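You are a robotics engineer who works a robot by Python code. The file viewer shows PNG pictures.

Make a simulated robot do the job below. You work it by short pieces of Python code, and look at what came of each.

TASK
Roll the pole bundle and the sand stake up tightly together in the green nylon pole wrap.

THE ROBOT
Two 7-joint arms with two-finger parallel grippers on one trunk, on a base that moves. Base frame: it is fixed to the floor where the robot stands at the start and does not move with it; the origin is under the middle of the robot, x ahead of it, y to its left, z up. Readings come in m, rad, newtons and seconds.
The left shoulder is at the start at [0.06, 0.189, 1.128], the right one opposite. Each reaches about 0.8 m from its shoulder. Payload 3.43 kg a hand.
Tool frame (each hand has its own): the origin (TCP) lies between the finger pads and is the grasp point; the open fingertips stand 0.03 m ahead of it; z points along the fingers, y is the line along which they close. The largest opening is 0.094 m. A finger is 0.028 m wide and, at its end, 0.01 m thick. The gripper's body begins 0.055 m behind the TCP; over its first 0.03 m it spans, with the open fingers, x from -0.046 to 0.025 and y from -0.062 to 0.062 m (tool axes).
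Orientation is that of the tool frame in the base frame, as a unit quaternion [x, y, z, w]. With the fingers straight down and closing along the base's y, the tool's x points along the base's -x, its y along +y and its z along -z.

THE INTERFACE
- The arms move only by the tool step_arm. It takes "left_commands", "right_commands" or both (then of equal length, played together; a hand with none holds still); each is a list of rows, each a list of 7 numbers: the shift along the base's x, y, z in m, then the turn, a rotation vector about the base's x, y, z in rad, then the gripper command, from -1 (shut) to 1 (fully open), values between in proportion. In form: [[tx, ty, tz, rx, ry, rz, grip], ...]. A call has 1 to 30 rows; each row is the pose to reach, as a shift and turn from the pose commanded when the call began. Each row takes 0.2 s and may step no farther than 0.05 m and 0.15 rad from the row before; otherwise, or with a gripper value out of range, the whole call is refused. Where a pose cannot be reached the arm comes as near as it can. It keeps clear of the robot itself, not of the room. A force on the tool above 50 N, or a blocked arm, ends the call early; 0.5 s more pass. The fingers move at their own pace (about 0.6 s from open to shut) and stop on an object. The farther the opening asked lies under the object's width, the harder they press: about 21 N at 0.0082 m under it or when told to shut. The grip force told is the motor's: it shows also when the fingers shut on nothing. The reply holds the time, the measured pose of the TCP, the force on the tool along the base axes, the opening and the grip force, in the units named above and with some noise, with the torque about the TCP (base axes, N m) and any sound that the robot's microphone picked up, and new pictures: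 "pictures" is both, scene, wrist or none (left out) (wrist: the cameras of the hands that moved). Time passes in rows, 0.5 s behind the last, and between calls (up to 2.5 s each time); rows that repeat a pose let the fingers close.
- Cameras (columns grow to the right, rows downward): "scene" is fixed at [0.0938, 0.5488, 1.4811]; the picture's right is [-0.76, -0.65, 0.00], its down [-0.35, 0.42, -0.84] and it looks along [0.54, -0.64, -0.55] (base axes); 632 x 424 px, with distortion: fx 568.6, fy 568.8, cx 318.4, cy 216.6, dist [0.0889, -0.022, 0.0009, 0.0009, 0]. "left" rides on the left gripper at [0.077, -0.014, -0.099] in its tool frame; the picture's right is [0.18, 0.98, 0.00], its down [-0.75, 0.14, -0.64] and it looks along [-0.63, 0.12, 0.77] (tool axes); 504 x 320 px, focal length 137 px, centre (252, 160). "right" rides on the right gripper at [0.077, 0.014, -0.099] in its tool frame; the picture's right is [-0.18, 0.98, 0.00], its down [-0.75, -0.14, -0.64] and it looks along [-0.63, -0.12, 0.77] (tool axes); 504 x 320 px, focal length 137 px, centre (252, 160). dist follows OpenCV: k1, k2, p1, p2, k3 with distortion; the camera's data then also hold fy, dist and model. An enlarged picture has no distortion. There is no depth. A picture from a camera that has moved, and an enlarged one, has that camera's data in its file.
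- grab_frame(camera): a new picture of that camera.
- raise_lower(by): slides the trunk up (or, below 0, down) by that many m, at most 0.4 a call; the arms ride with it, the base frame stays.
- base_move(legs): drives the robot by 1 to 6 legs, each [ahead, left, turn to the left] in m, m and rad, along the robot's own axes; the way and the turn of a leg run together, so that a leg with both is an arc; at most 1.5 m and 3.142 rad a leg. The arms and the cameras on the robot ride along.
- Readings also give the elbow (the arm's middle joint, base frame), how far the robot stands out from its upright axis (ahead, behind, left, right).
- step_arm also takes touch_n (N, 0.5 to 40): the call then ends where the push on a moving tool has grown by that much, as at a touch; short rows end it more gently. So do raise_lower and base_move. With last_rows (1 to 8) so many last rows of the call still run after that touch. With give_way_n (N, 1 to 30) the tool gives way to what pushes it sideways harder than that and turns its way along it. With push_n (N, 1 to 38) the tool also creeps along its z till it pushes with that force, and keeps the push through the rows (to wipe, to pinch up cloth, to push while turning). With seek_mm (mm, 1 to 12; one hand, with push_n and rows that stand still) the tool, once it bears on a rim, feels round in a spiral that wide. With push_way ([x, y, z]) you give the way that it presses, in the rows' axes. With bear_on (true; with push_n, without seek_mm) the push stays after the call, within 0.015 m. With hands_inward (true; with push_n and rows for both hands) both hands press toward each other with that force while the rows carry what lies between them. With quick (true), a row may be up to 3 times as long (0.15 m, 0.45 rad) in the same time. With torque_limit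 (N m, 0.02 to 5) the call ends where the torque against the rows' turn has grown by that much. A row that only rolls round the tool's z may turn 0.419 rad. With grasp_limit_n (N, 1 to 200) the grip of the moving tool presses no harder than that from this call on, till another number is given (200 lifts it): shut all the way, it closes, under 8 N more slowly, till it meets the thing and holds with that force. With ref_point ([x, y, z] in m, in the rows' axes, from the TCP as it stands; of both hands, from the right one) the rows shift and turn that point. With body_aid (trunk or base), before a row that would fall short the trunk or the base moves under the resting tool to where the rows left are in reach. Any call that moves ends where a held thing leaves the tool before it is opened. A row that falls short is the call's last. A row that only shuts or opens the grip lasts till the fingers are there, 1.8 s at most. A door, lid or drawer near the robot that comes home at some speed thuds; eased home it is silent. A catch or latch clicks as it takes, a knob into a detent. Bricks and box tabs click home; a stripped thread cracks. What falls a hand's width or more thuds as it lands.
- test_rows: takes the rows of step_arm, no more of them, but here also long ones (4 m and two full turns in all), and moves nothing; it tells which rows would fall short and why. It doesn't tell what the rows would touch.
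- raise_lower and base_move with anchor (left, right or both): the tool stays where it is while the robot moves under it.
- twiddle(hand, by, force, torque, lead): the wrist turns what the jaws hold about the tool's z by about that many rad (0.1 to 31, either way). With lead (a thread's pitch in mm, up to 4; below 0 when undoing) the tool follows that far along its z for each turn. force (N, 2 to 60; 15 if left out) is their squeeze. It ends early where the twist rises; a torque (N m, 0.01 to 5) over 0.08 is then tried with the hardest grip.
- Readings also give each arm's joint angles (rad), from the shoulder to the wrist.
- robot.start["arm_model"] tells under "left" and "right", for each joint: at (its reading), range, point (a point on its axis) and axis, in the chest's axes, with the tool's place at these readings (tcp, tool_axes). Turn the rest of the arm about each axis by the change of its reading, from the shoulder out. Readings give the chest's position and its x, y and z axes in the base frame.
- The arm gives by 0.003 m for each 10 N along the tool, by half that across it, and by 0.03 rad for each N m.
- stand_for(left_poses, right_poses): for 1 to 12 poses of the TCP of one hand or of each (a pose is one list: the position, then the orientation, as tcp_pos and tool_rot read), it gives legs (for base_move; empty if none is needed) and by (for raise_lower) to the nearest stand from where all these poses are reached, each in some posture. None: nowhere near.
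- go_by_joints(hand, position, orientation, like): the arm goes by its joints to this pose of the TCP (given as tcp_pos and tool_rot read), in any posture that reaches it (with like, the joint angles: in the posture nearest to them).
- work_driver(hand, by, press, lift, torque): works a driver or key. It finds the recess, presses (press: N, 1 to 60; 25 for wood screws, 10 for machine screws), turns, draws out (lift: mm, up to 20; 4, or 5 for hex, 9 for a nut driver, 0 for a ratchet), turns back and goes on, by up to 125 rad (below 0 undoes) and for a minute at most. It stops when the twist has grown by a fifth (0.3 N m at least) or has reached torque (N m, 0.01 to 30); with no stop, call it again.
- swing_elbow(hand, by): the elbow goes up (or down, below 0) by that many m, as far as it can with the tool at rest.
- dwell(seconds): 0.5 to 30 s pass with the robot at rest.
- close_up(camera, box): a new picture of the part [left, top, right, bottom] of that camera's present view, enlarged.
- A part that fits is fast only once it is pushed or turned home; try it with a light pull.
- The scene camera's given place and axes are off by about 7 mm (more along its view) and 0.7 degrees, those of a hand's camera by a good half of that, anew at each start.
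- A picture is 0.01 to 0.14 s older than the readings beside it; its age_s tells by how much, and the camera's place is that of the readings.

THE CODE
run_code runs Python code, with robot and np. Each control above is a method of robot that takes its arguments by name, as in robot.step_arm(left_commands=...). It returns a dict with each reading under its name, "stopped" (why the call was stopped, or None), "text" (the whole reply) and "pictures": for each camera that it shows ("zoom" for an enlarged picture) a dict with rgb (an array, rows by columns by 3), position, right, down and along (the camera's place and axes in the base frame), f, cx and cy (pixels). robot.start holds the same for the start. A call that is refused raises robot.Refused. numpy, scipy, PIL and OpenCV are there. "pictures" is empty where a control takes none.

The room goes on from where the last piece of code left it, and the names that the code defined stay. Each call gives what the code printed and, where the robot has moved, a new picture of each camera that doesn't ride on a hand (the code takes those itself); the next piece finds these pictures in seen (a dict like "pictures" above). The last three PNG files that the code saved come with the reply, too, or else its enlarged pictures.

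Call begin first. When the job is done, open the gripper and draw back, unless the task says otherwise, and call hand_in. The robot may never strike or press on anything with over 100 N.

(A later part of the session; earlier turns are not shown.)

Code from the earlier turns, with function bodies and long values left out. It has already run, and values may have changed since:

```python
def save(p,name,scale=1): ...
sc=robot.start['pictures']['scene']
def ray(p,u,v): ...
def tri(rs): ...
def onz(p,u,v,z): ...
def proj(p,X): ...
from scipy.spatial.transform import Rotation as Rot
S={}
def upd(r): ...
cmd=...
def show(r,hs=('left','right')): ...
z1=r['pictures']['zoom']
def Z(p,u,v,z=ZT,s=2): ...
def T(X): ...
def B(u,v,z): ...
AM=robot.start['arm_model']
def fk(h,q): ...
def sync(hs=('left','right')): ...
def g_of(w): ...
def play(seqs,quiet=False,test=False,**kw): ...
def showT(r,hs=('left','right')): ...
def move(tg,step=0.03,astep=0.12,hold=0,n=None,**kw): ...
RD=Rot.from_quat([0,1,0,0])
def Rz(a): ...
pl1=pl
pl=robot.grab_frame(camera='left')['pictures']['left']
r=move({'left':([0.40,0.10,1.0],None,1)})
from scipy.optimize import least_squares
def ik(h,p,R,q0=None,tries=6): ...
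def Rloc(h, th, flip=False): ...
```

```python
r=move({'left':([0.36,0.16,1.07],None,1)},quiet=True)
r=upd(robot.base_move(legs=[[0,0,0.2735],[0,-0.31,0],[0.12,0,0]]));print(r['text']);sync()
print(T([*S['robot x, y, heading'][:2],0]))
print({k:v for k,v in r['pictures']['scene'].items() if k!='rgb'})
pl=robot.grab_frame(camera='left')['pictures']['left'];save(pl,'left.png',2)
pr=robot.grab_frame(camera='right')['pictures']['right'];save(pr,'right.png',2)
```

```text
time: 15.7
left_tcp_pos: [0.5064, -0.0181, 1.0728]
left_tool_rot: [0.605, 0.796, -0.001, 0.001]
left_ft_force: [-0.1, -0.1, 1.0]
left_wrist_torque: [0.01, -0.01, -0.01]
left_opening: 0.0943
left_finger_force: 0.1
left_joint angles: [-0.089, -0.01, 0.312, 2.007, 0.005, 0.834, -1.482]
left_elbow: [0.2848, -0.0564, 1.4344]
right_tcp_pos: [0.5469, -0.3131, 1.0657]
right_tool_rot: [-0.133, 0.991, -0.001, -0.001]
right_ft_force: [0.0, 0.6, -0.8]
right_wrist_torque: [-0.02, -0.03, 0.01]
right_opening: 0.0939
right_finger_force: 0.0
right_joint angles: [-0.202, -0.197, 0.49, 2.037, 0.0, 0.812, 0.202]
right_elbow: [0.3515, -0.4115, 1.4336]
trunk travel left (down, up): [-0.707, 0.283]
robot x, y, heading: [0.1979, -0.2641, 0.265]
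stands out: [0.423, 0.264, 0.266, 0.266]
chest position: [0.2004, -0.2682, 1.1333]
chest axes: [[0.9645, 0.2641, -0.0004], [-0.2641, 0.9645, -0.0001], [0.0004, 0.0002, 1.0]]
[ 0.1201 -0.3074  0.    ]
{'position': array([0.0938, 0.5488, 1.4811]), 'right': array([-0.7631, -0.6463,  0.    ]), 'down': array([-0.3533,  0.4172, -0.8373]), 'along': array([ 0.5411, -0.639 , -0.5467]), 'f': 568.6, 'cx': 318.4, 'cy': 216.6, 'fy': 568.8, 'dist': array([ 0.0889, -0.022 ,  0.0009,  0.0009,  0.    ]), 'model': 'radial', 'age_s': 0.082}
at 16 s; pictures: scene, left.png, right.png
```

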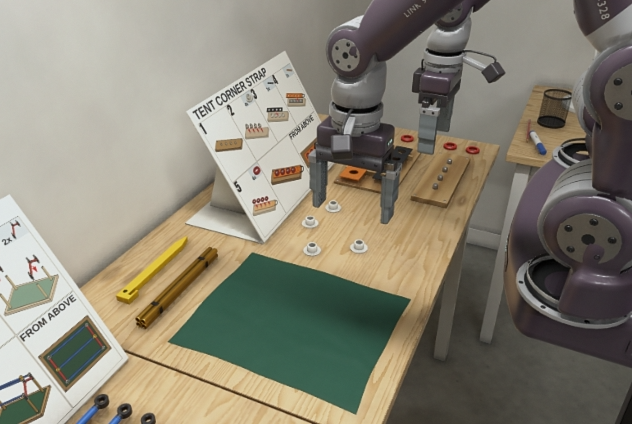

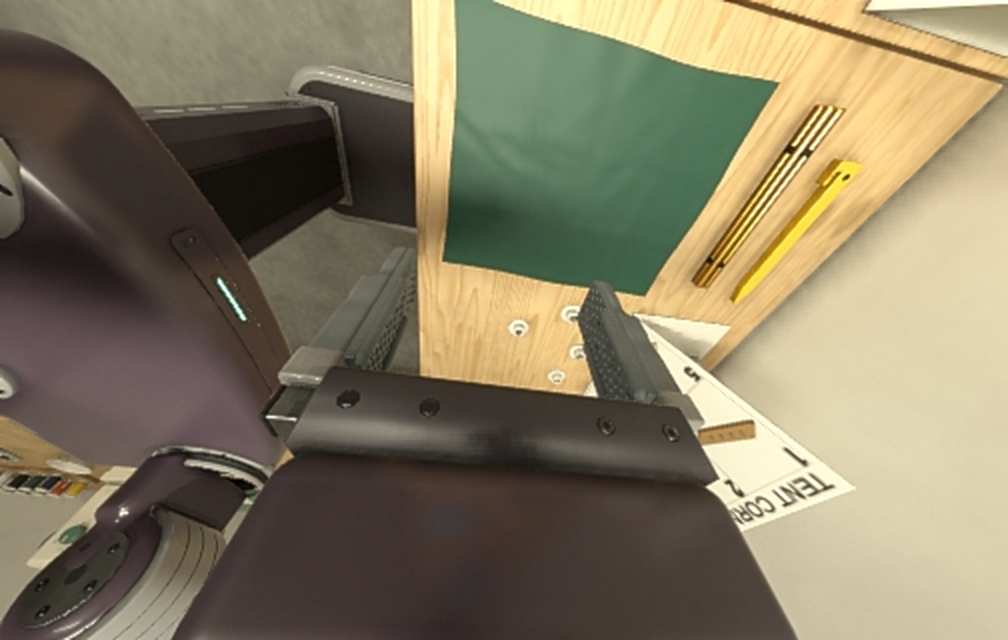

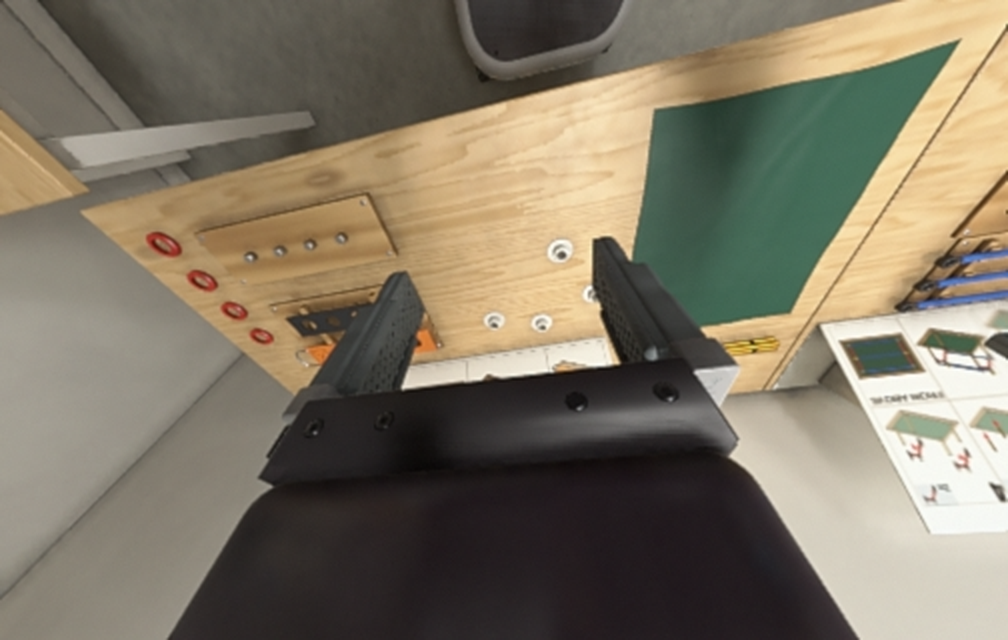

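```python
r=upd(robot.raise_lower(by=0.04));sync()
r=upd(robot.base_move(legs=[[0.19,0,0.005]]));print(r['stopped'],r['robot x, y, heading'],r['chest position']);sync()
print(T([*S['robot x, y, heading'][:2],0]))
def RT(h,th=0,yaw=0,flip=False): return Rz(15.5+yaw)*Rloc(h,th,flip)
r=move({'left':(B(0.80,-0.13,0.93),RT('left'),1)})
print(r['left_joint angles'])
pl=robot.grab_frame(camera='left')['pictures']['left'];save(pl,'left.png',2)
```

```text
None [0.3821, -0.2165, 0.267] [0.3833, -0.2183, 1.1734]
[ 0.3103 -0.3107  0.    ]
left uvz [ 0.7992 -0.1311  0.9311] z [-0.006 -0.005 -1.   ] y [ 1.     0.    -0.006] F [ 0.3 -0.6  0.5] open 0.0943 gf 0.0
[-0.016, 0.665, 0.403, 1.508, 0.009, 0.569, -1.56]
at 21 s; pictures: scene, left.png
```

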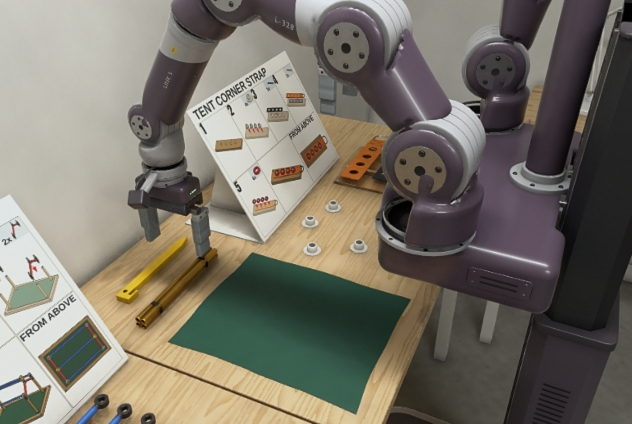

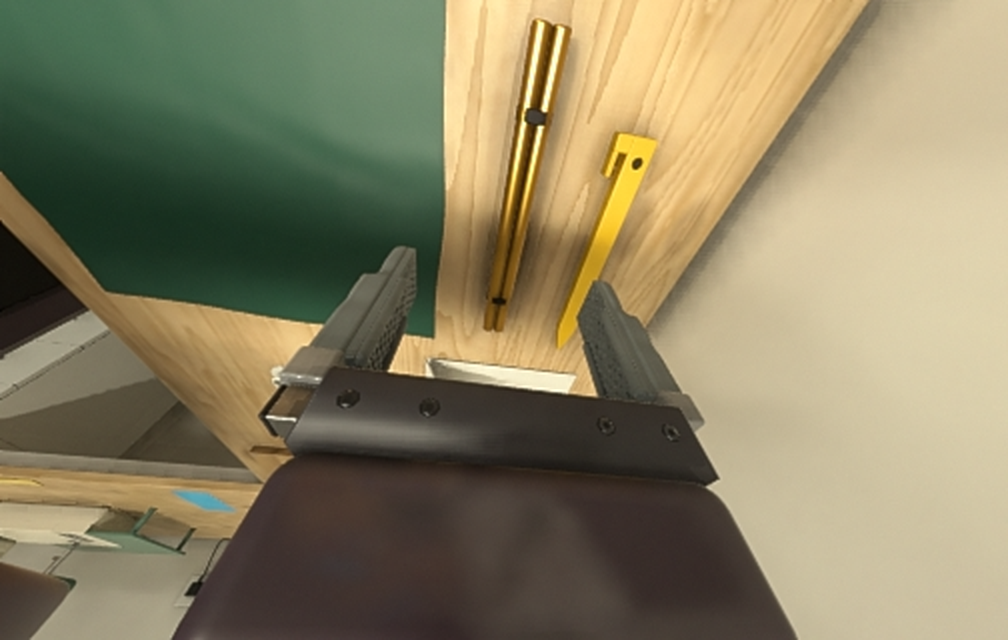

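```python
def zoom(cam,box,name=None,s=2):
    p=robot.close_up(camera=cam,box=box)['pictures']['zoom']
    if name: save(p,name,s)
    return p
for q in[(540,21),(563,27),(488,330),(499,331)]:print('bundle',T(Z(pl,*q,z=0.809)))
print('edge',T(Z(pl,445,20)),T(Z(pl,444,200)),T(Z(pl,434,338)))
c1=zoom('left',[190,0,400,200],'z.png')
r=move({'left':(B(0.775,-0.13,0.85),None,-1)},hold=2)
c2=robot.grab_frame(camera='left')['pictures']['left'];save(c2,'left.png',2)
c3=zoom('left',[200,110,320,190],'z2.png')
```

```text
bundle [ 0.7977 -0.0218  0.809 ]
bundle [ 0.8108 -0.0217  0.809 ]
bundle [ 0.8036 -0.2522  0.809 ]
bundle [ 0.8155 -0.2514  0.809 ]
edge [ 0.7434 -0.0291  0.79  ] [ 0.7476 -0.132   0.79  ] [ 0.7432 -0.2947  0.79  ]
left uvz [ 0.7735 -0.1326  0.8499] z [-0.001  0.002 -1.   ] y [ 1.    -0.002 -0.001] F [-0.5  0.5  0. ] open 0.0 gf 17.0
at 22 s; pictures: scene, z.png, left.png, z2.png
```

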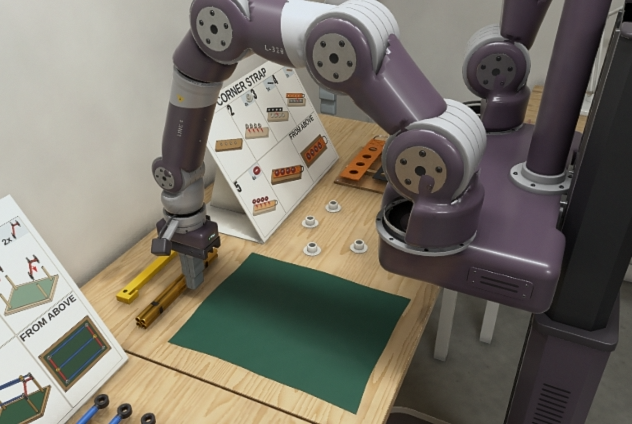

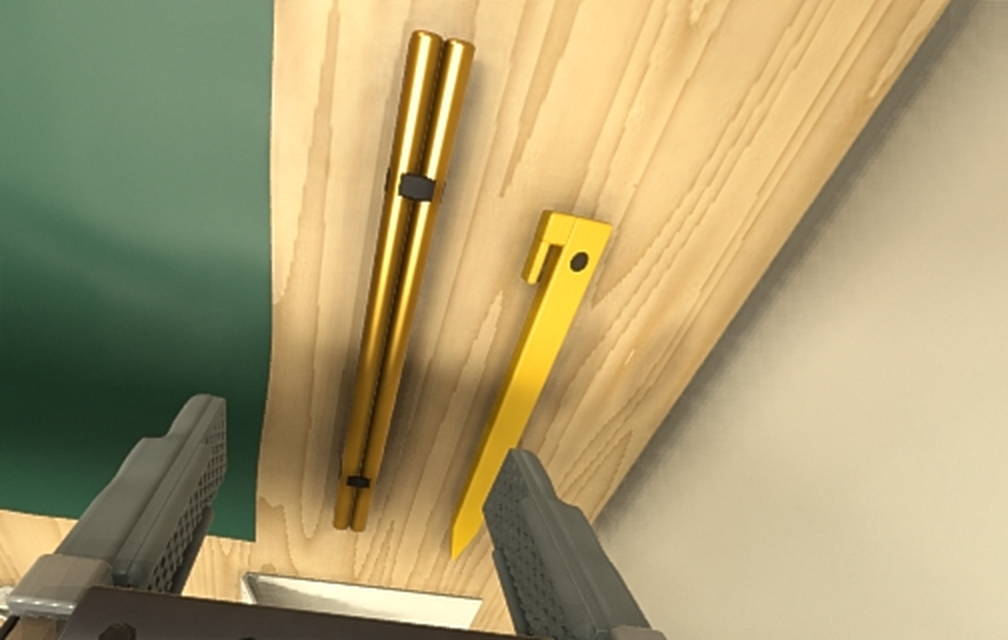

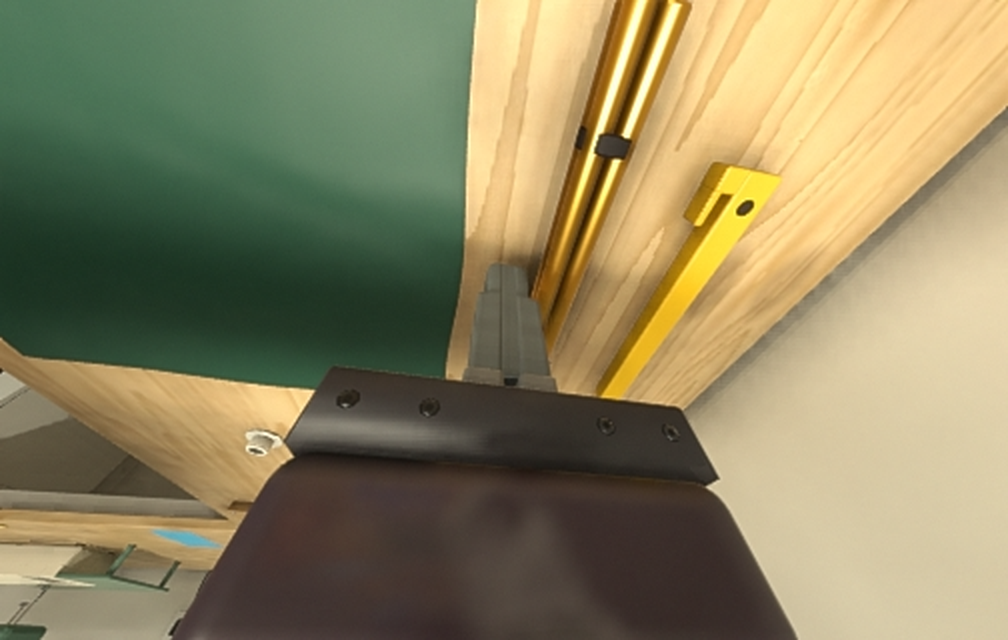

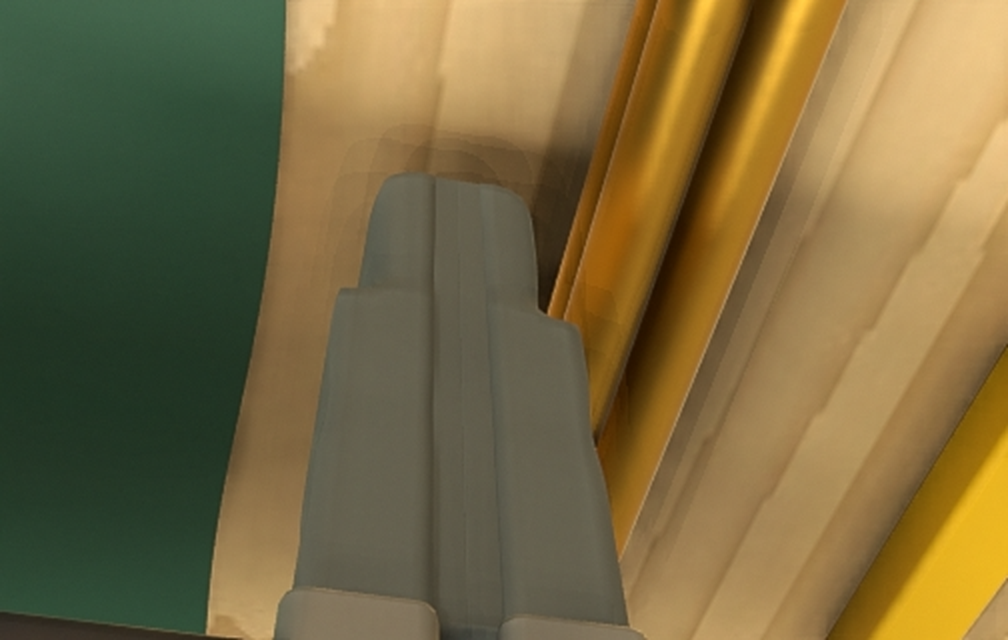

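```python
def tool2base(h,x,r=None):
    r=r or S;return np.array(r[h+'_tcp_pos'])+Rot.from_quat(r[h+'_tool_rot']).apply(x)
for x in([.014,0,.03],[.012,0,.03],[.014,0,-.035],[.014,.01,.03],[.014,-.01,.03]):print(x,proj(c3,tool2base('left',x))*2)
print(tri([ray(c1,417/2,187/2),ray(c2,612/2,146/2)]), T(tri([ray(c1,579/2,261/2),ray(c2,745/2,208/2)])[0]))
r=move({'left':(B(0.772,-0.13,0.812),None,-1)},step=0.003,touch_n=2.5)
r=upd(robot.dwell(seconds=0.6));showT(r,['left'])
c4=zoom('left',[200,110,320,190],'z2.png')
c5=zoom('scene',[130,220,260,330],'z.png')
```

```text
[0.014, 0, 0.03] [468.5412 149.2947]
[0.012, 0, 0.03] [465.4254 163.1544]
[0.014, 0, -0.035] [485.6048 515.7912]
[0.014, 0.01, 0.03] [544.2074 162.2988]
[0.014, -0.01, 0.03] [391.5677 136.066 ]
(array([0.7934, 0.1542, 0.8133]), [np.float64(0.0005672141993649254), np.float64(0.0005672141993648752)]) [ 0.8828 -0.0759  0.8096]
STOPPED stopped in row 8 (left hand): the force on the tool changed by as much as was asked; the commanded pose now lies on the row's line, as far along as the tool got
left uvz [ 0.772  -0.1309  0.8293] z [-0.001  0.002 -1.   ] y [ 1.    -0.002 -0.001] F [-0.2  0.1  0.5] open 0.0 gf 16.7
left uvz [ 0.7719 -0.1306  0.8294] z [ 0.002  0.001 -1.   ] y [ 1.    -0.002  0.002] F [-0.4 -0.4  0.4] open 0.0 gf 16.2
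at 25 s; pictures: scene, z2.png, z.png
```

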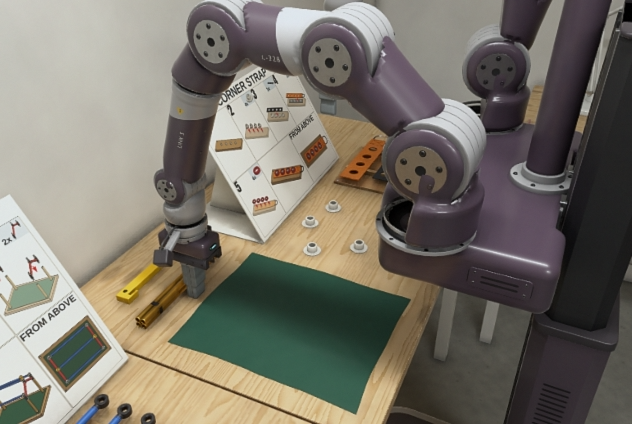

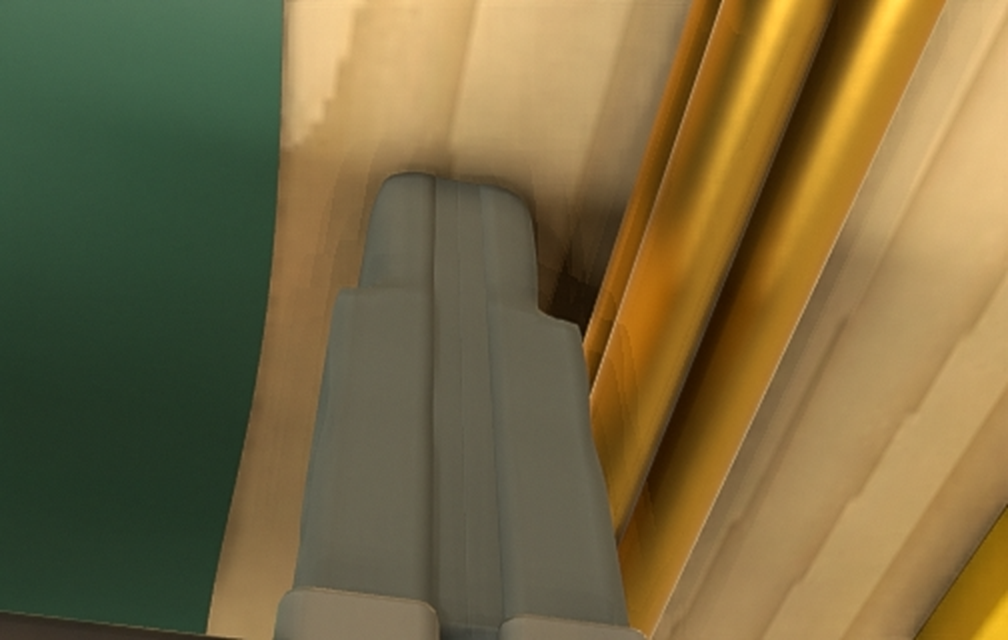

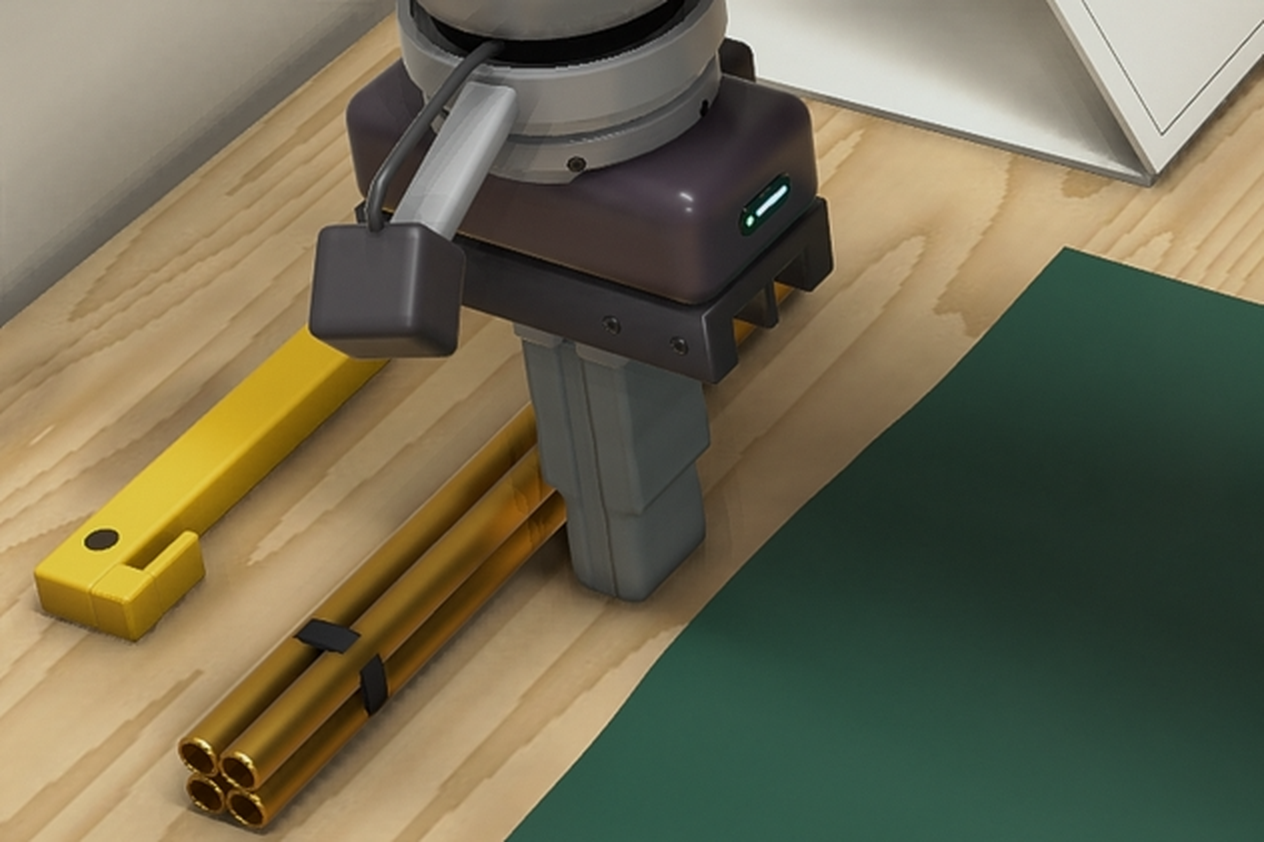

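```python
r=move({'left':(B(0.772,-0.13,0.822),None,-1)},step=0.001,touch_n=6)
r=upd(robot.dwell(seconds=0.6));showT(r,['left'])
tipS=tool2base('left',[.012,0,.03]);print('scene tip pred',proj(c5,tipS)*2,'obs 612,597')
ZT=0.799
def Z(p,u,v,z=None,s=2): return onz(p,u/s,v/s,ZT if z is None else z)
for q in[(424,34),(460,42),(341,526),(358,528),(417,187),(358,482)]:print('bundle',T(Z(c1,*q,z=ZT+.018)))
for q in[(545,210),(613,224),(577,217),(528,282),(455,558),(541,292),(577,300),(495,430),(519,436)]:print('stake',T(Z(c1,*q,z=ZT+.011)))
print('edge',[T(Z(c1,*q)) for q in[(274,10),(270,200),(270,380),(258,470),(256,541)]])
print('scene cloth',[T(x) for x in(Z(z1,600,252),Z(z1,311,559),Z(z1,962,809),onz(sc,411,299,ZT))])
print('scene tip',T(Z(c5,612,597)),T(tipS))
r=move({'left':(B(0.772,-0.13,0.90),None,-1)})
```

```text
STOPPED stopped in row 4 (left hand): the force on the tool changed by as much as was asked; the commanded pose now lies on the row's line, as far along as the tool got
left uvz [ 0.7718 -0.1311  0.8293] z [-0.001  0.002 -1.   ] y [ 1.    -0.002 -0.001] F [0.7 0.  0.1] open 0.0 gf 16.4
left uvz [ 0.7717 -0.1311  0.8294] z [ 0.002  0.001 -1.   ] y [ 1.    -0.002  0.002] F [ 0.2  0.1 -0.4] open 0.0 gf 16.3
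scene tip pred [622.9661 563.1783] obs 612,597
bundle [ 0.7973 -0.0231  0.817 ]
bundle [ 0.8095 -0.0226  0.817 ]
bundle [ 0.8028 -0.2432  0.817 ]
bundle [ 0.8139 -0.2428  0.817 ]
bundle [ 0.8055 -0.0627  0.817 ]
bundle [ 0.8075 -0.2064  0.817 ]
stake [ 0.8599 -0.0606  0.81  ]
stake [ 0.89   -0.0598  0.81  ]
stake [ 0.874  -0.0604  0.81  ]
stake [ 0.8643 -0.0871  0.81  ]
stake [ 0.8879 -0.2643  0.81  ]
stake [ 0.8718 -0.0899  0.81  ]
stake [ 0.8896 -0.09    0.81  ]
stake [ 0.8776 -0.1613  0.81  ]
stake [ 0.8924 -0.1624  0.81  ]
edge [array([ 0.7454, -0.0246,  0.799 ]), array([ 0.7465, -0.0795,  0.799 ]), array([ 0.7502, -0.1607,  0.799 ]), array([ 0.7455, -0.2222,  0.799 ]), array([ 0.7459, -0.2856,  0.799 ])]
scene cloth [array([ 0.7402, -0.2708,  0.799 ]), array([ 0.7414, -0.0043,  0.799 ]), array([ 0.4107, -0.0013,  0.799 ]), array([ 0.4113, -0.2696,  0.799 ])]
scene tip [ 0.7674 -0.1084  0.799 ] [ 0.7718 -0.1191  0.7994]
left uvz [ 0.7723 -0.1294  0.9005] z [-0.001 -0.006 -1.   ] y [ 1.     0.    -0.001] F [-0.5  0.4  0.8] open 0.0 gf 16.1
at 28 s; pictures: scene
```

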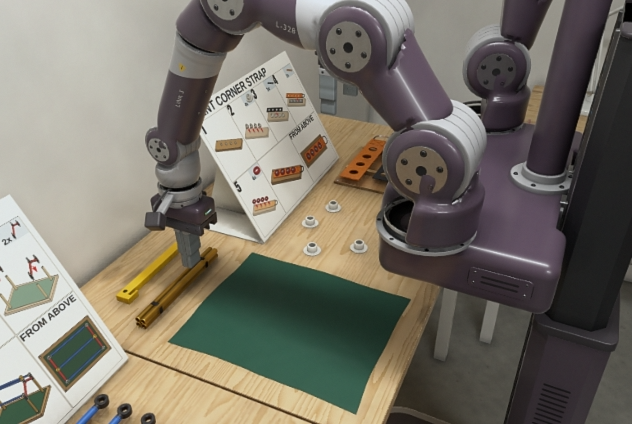

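```python
ZT=0.7995
move({'left':(B(0.807,-0.133,0.88),RT('left',yaw=0.8),g_of(.05))},hold=2)
move({'left':(B(0.807,-0.133,0.8335),None,None)},step=0.01,hold=1)
c=zoom('left',[170,40,370,220],'z.png')
r=move({'left':(None,None,-1)},hold=3)
r=move({'left':(B(0.807,-0.133,0.88),None,None)},step=0.012,hold=4)
c=robot.grab_frame(camera='left')['pictures']['left'];save(c,'left.png',2)
```

```text
left uvz [ 0.8083 -0.1312  0.8804] z [ 0.   -0.01 -1.  ] y [1.    0.013 0.   ] F [0.3 0.6 0. ] open 0.0498 gf 0.1
left uvz [ 0.8071 -0.1318  0.8355] z [-0.003 -0.01  -1.   ] y [ 1.     0.013 -0.003] F [-0.3  0.4  1. ] open 0.0498 gf 0.0
left uvz [ 0.8071 -0.1317  0.836 ] z [-0.003 -0.01  -1.   ] y [ 1.     0.013 -0.003] F [-1.1 -0.8  0.8] open 0.0232 gf 20.7
left uvz [ 0.8068 -0.1326  0.8821] z [-0.003 -0.01  -1.   ] y [ 1.     0.013 -0.003] F [ 0.7  0.1 -0.5] open 0.0232 gf 20.7
at 33 s; pictures: scene, z.png, left.png
```

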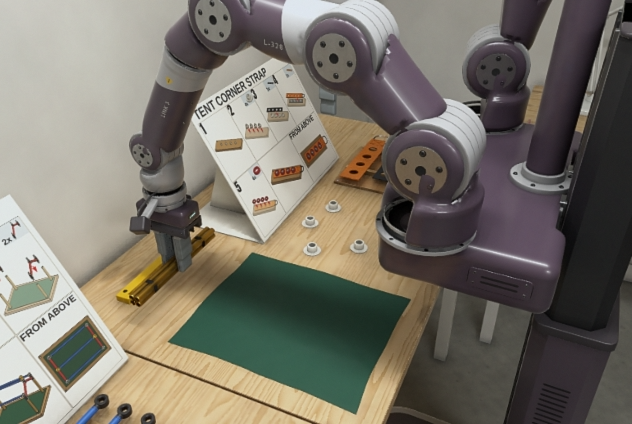

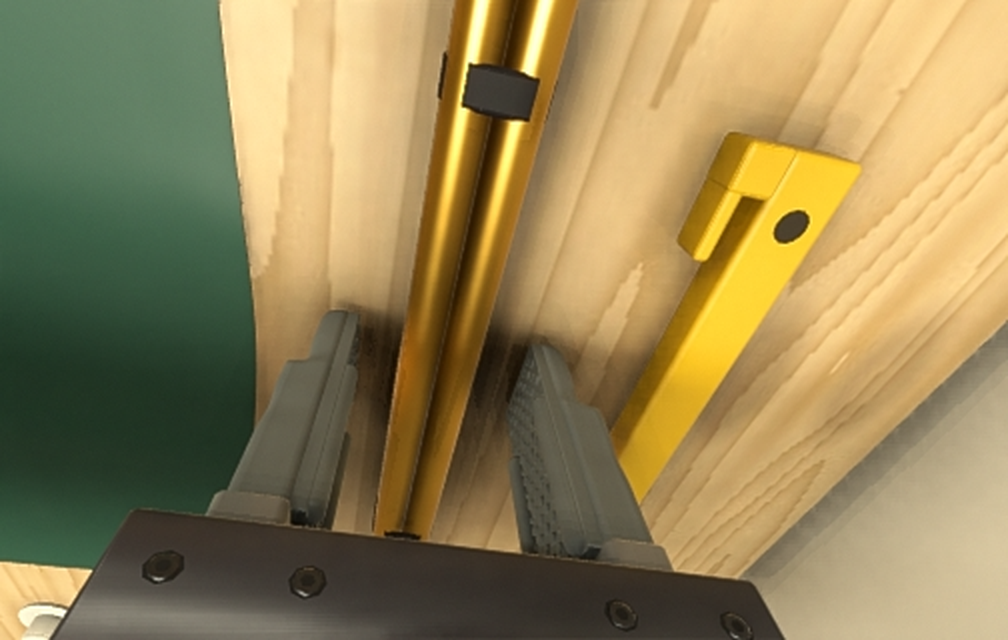

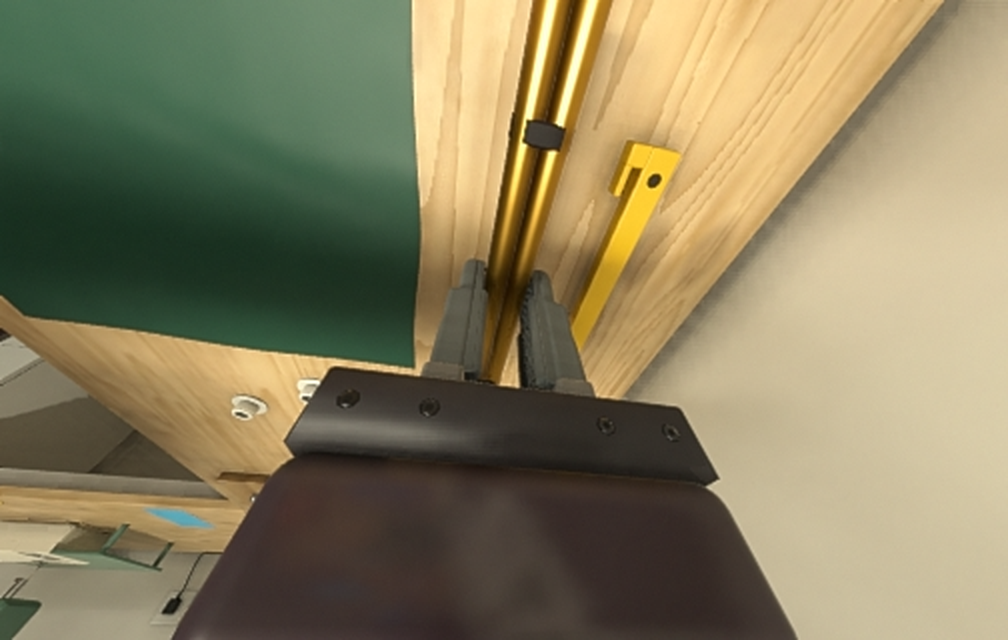

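```python
sync(['left'])
move({'left':(B(0.641,-0.147,0.86),RT('left'),None)},step=0.02,hold=2)
c=zoom('scene',[150,220,420,424],'z.png')
r=move({'left':(B(0.641,-0.147,0.834),None,None)},step=0.002,touch_n=3)
c=zoom('scene',[150,220,420,424],'z2.png')
```

```text
STOPPED stopped in row 4 (left hand): the held thing left the tool; the commanded pose is now the measured one
left uvz [ 0.7619 -0.1343  0.8765] z [ 0.002  0.001 -1.   ] y [1.    0.015 0.002] F [-0.   0.3  0.8] open 0.0001 gf 15.7
left uvz [ 0.6414 -0.1479  0.8342] z [ 0.003 -0.    -1.   ] y [1.    0.015 0.003] F [-0.9  0.7 -0.1] open 0.0001 gf 15.8
at 48 s; pictures: scene, z.png, z2.png
```

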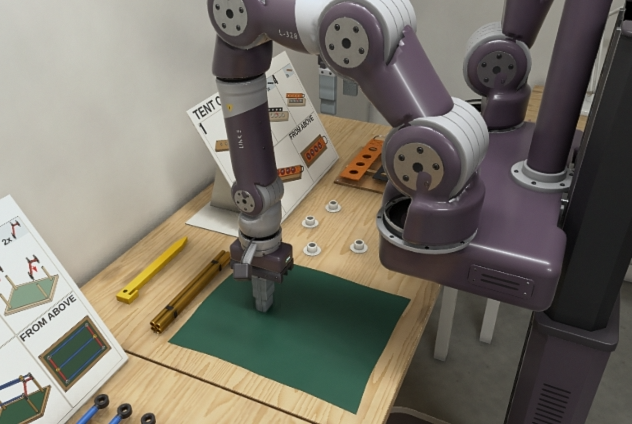

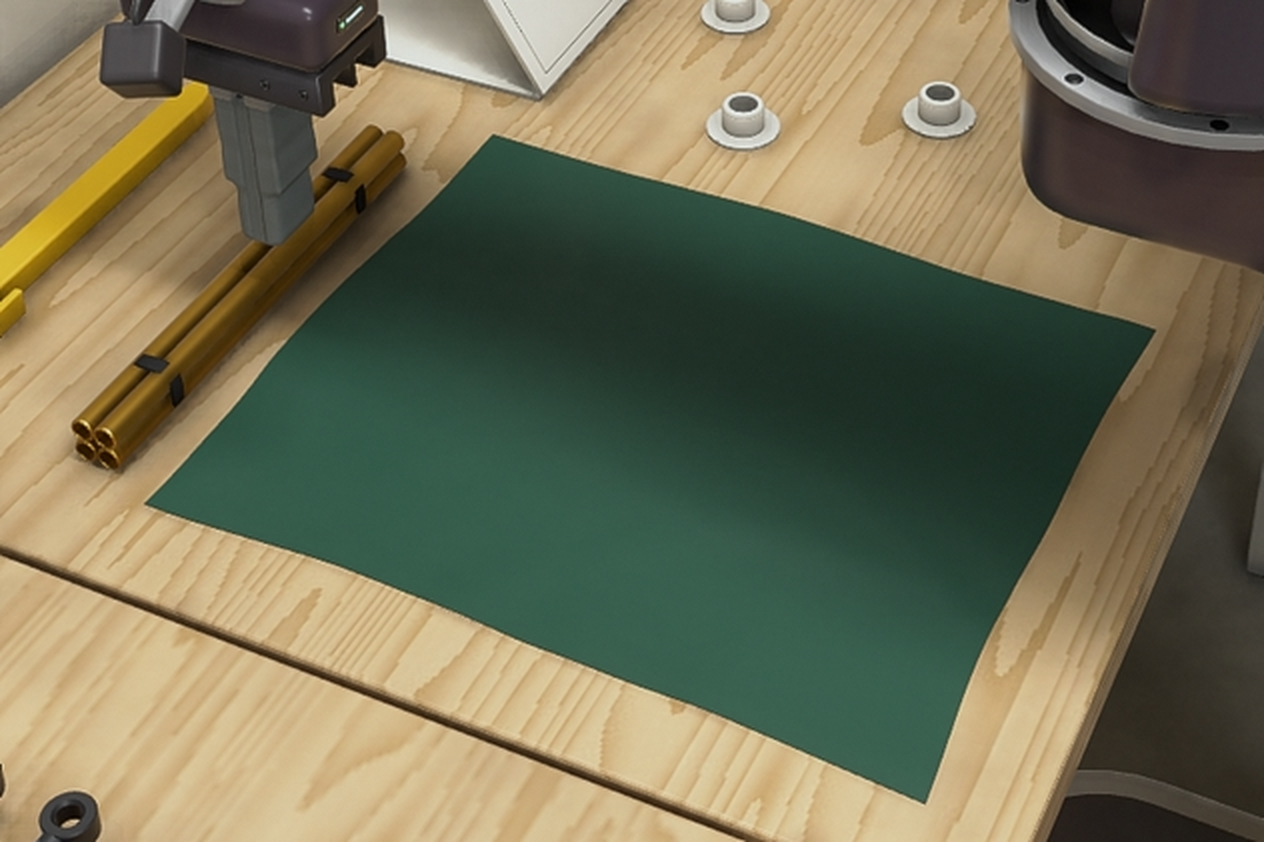

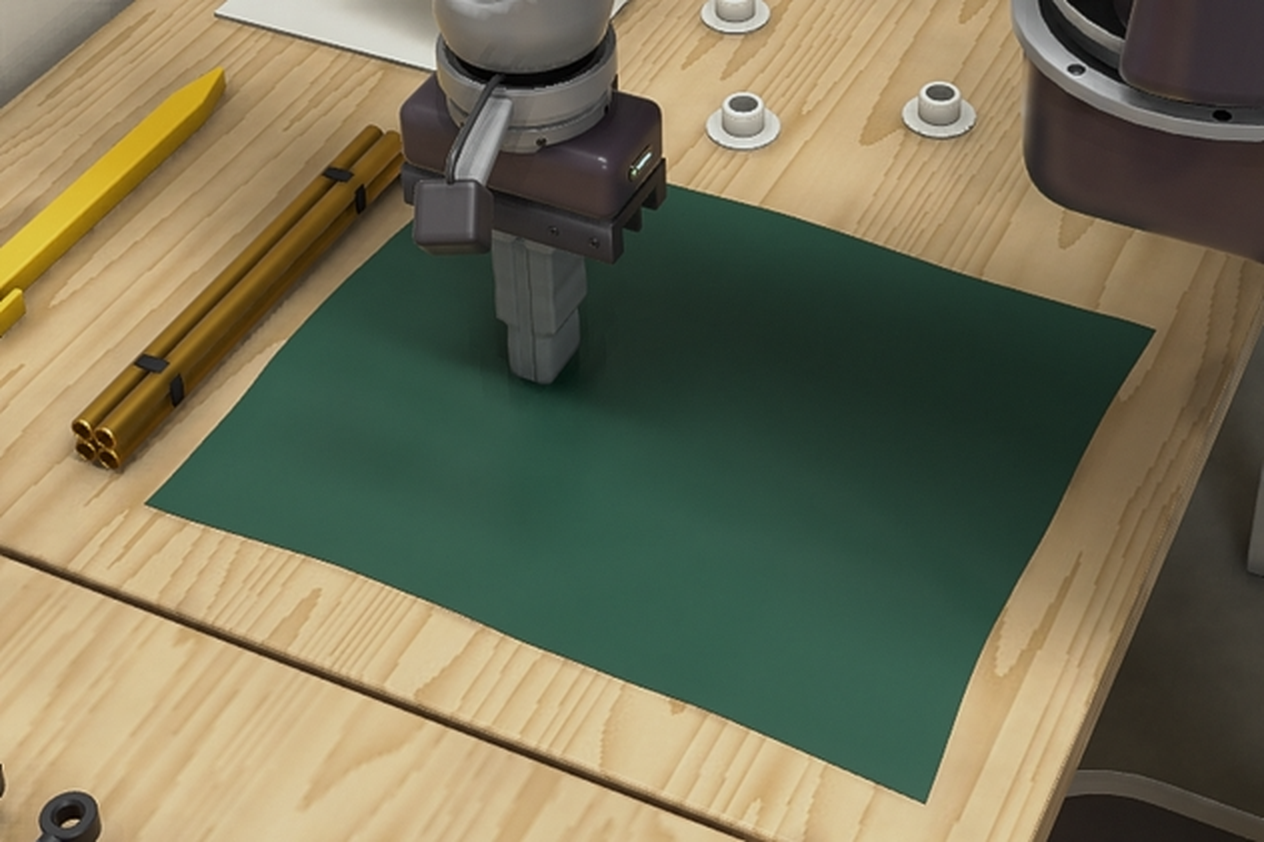

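```python
_play=play
class Halt(Exception):pass
def play(seqs,**kw):
    r=_play(seqs,**kw)
    if r is not None and r['stopped'] and not ('touch_n' in kw and 'as much as was asked' in r['stopped']): raise Halt(r['stopped'])
    return r
def fix(hs):
    r=upd(robot.dwell(seconds=0.5));sync(hs);return r
move({'left':(B(0.641,-0.147,0.875),None,None)},quiet=True)
move({'left':(B(0.78,-0.13,0.885),RT('left'),g_of(.06))},hold=2)
fix(['left'])
c=zoom('left',[130,0,400,200],'z.png')
c2=zoom('scene',[130,220,260,350],'z2.png')
```

```text
left uvz [ 0.7792 -0.1321  0.8842] z [ 0.  0. -1.] y [1.    0.003 0.   ] F [-0.1  0.5 -0.6] open 0.0601 gf 0.0
at 51 s; pictures: scene, z.png, z2.png
```

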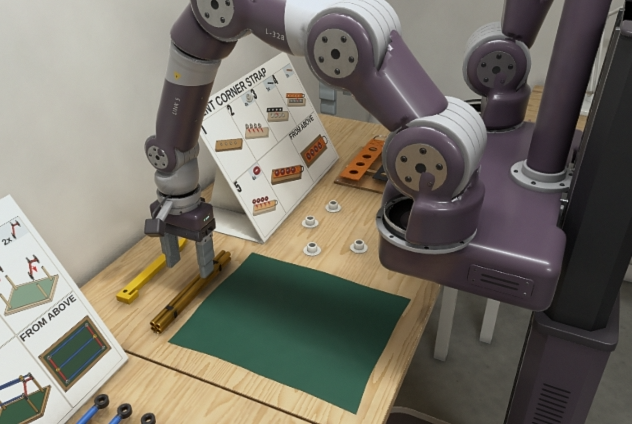

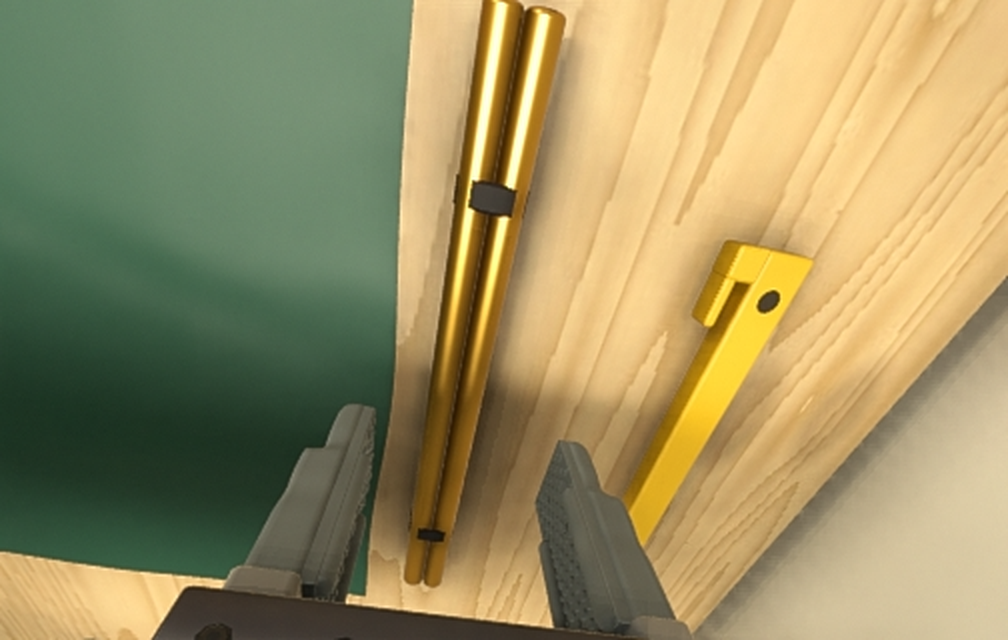

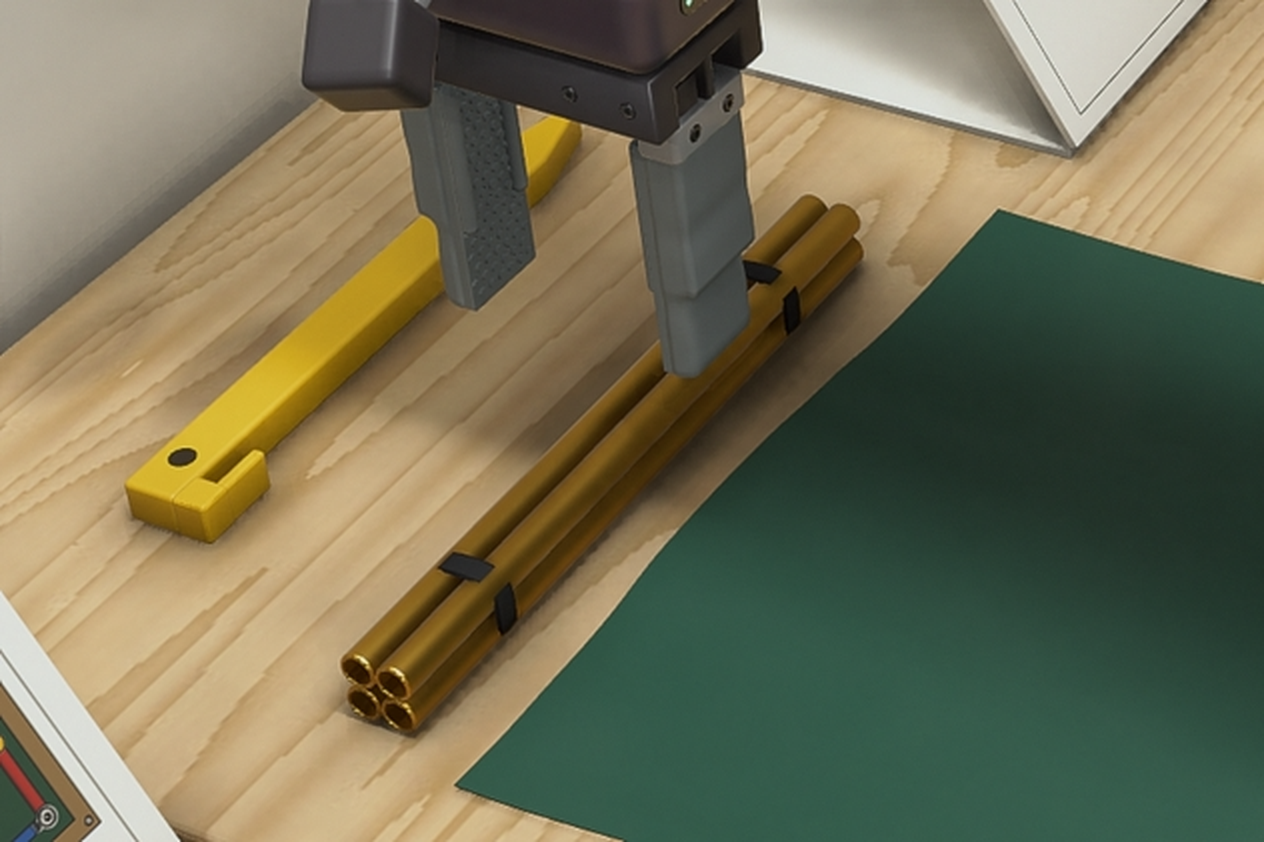

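```python
for q in[(501,1),(546,10),(413,583),(433,585),(492,198),(430,535)]:print('bundle',T(Z(c,*q,z=ZT+.018)))
bu=np.mean([T(Z(c,*q,z=ZT+.018)) for q in[(501,1),(546,10),(413,583),(433,585)]],axis=0);print(bu)
move({'left':(B(bu[0]+.001,bu[1],0.86),RT('left',yaw=0.8),g_of(.038))},hold=2)
r=move({'left':(B(bu[0]+.001,bu[1],0.826),None,None)},step=0.003,touch_n=3)
sync(['left'])
r=move({'left':(cmd['left']['p']+[0,0,.0008],None,None)},hold=1)
c=zoom('left',[200,100,320,190],'z.png')
r=move({'left':(None,None,-1)},hold=3)
r=move({'left':(cmd['left']['p']+[0,0,.012],None,None)},step=0.004,hold=4)
r=upd(robot.dwell(seconds=3));showT(r,['left']);print(r['left_wrist_torque'])
c2=zoom('scene',[130,220,260,350],'z2.png')
```

```text
bundle [ 0.7684 -0.0236  0.8175]
bundle [ 0.7799 -0.023   0.8175]
bundle [ 0.7721 -0.2478  0.8175]
bundle [ 0.7837 -0.2473  0.8175]
bundle [ 0.7754 -0.0633  0.8175]
bundle [ 0.7765 -0.2085  0.8175]
[ 0.776  -0.1354  0.8175]
left uvz [ 0.7773 -0.1337  0.8602] z [-0.001  0.002 -1.   ] y [ 1.     0.005 -0.001] F [0.3 0.  0. ] open 0.0383 gf 0.0
STOPPED stopped in row 12 (left hand): the force on the tool changed by as much as was asked; the commanded pose now lies on the row's line, as far along as the tool got
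left uvz [ 0.7762 -0.1349  0.8316] z [-0.001  0.002 -1.   ] y [ 1.     0.003 -0.001] F [0.  0.5 0.6] open 0.0383 gf 0.2
left uvz [ 0.7764 -0.1345  0.8322] z [ 0.  0. -1.] y [1.    0.005 0.   ] F [-0.5 -0.5  0.3] open 0.0383 gf 0.0
left uvz [ 0.7757 -0.133   0.8323] z [-0.001  0.002 -1.   ] y [ 1.     0.005 -0.001] F [-0.5 -0.1 -0.1] open 0.023 gf 20.7
left uvz [ 0.7772 -0.1329  0.8447] z [-0.001  0.002 -1.   ] y [ 1.     0.005 -0.001] F [-1.1 -0.5 -0.6] open 0.023 gf 20.8
left uvz [ 0.7772 -0.1329  0.8447] z [-0.001  0.002 -1.   ] y [ 1.     0.005 -0.001] F [-0.5 -0.2 -0.7] open 0.023 gf 21.0
[0.05, -0.02, 0.01]
at 61 s; pictures: scene, z.png, z2.png
```

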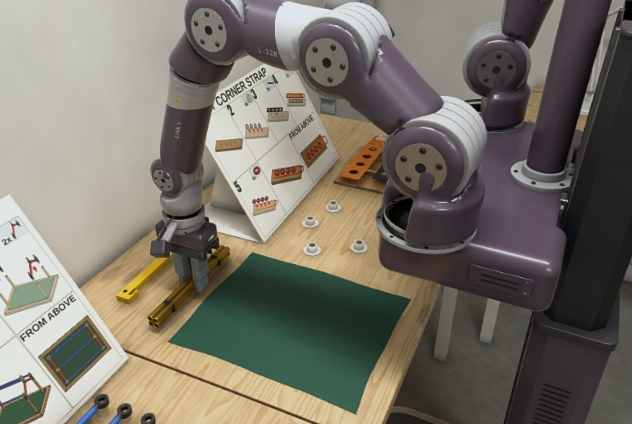

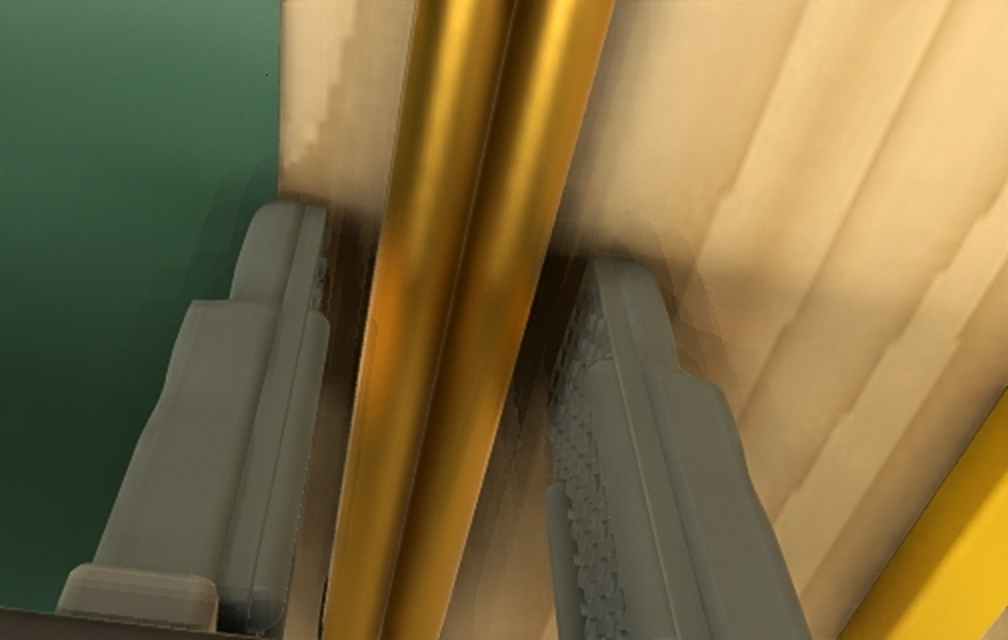

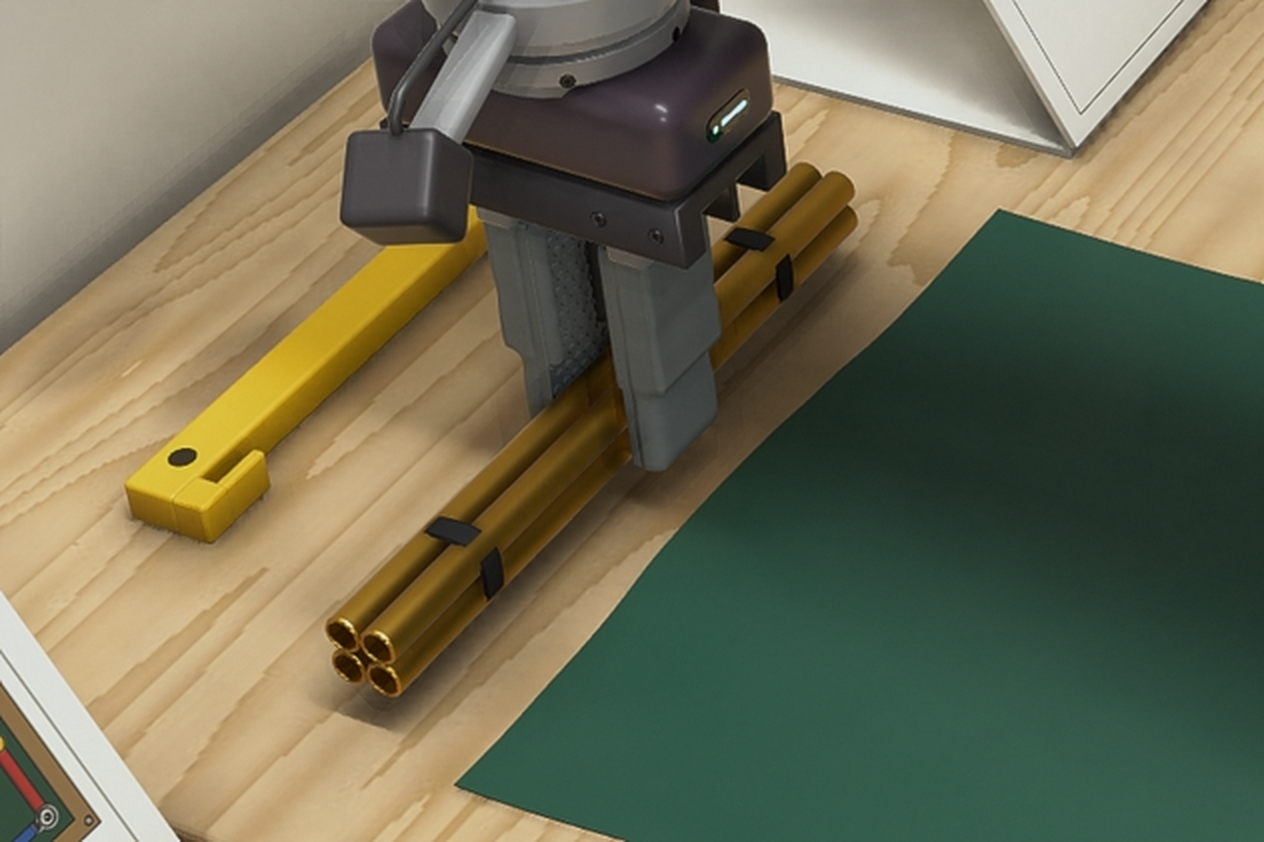

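```python
sync(['left'])
move({'left':(B(0.776,-0.134,0.85),None,None)},step=0.005,quiet=True)
move({'left':(B(0.641,-0.147,0.85),RT('left'),None)},step=0.012,hold=2)
r=move({'left':(B(0.641,-0.147,0.83),None,None)},step=0.002,touch_n=3)
c=zoom('scene',[150,220,420,424],'z2.png')
```

```text
left uvz [ 0.6406 -0.1493  0.8492] z [-0.001  0.002 -1.   ] y [ 1.     0.005 -0.001] F [ 0.1  0.3 -1.2] open 0.023 gf 21.0
STOPPED stopped in row 11 (left hand): the force on the tool changed by as much as was asked; the commanded pose now lies on the row's line, as far along as the tool got
left uvz [ 0.6414 -0.1477  0.8326] z [-0.001  0.002 -1.   ] y [ 1.     0.005 -0.001] F [-0.5 -0.7  0.3] open 0.023 gf 20.7
at 68 s; pictures: scene, z2.png
```

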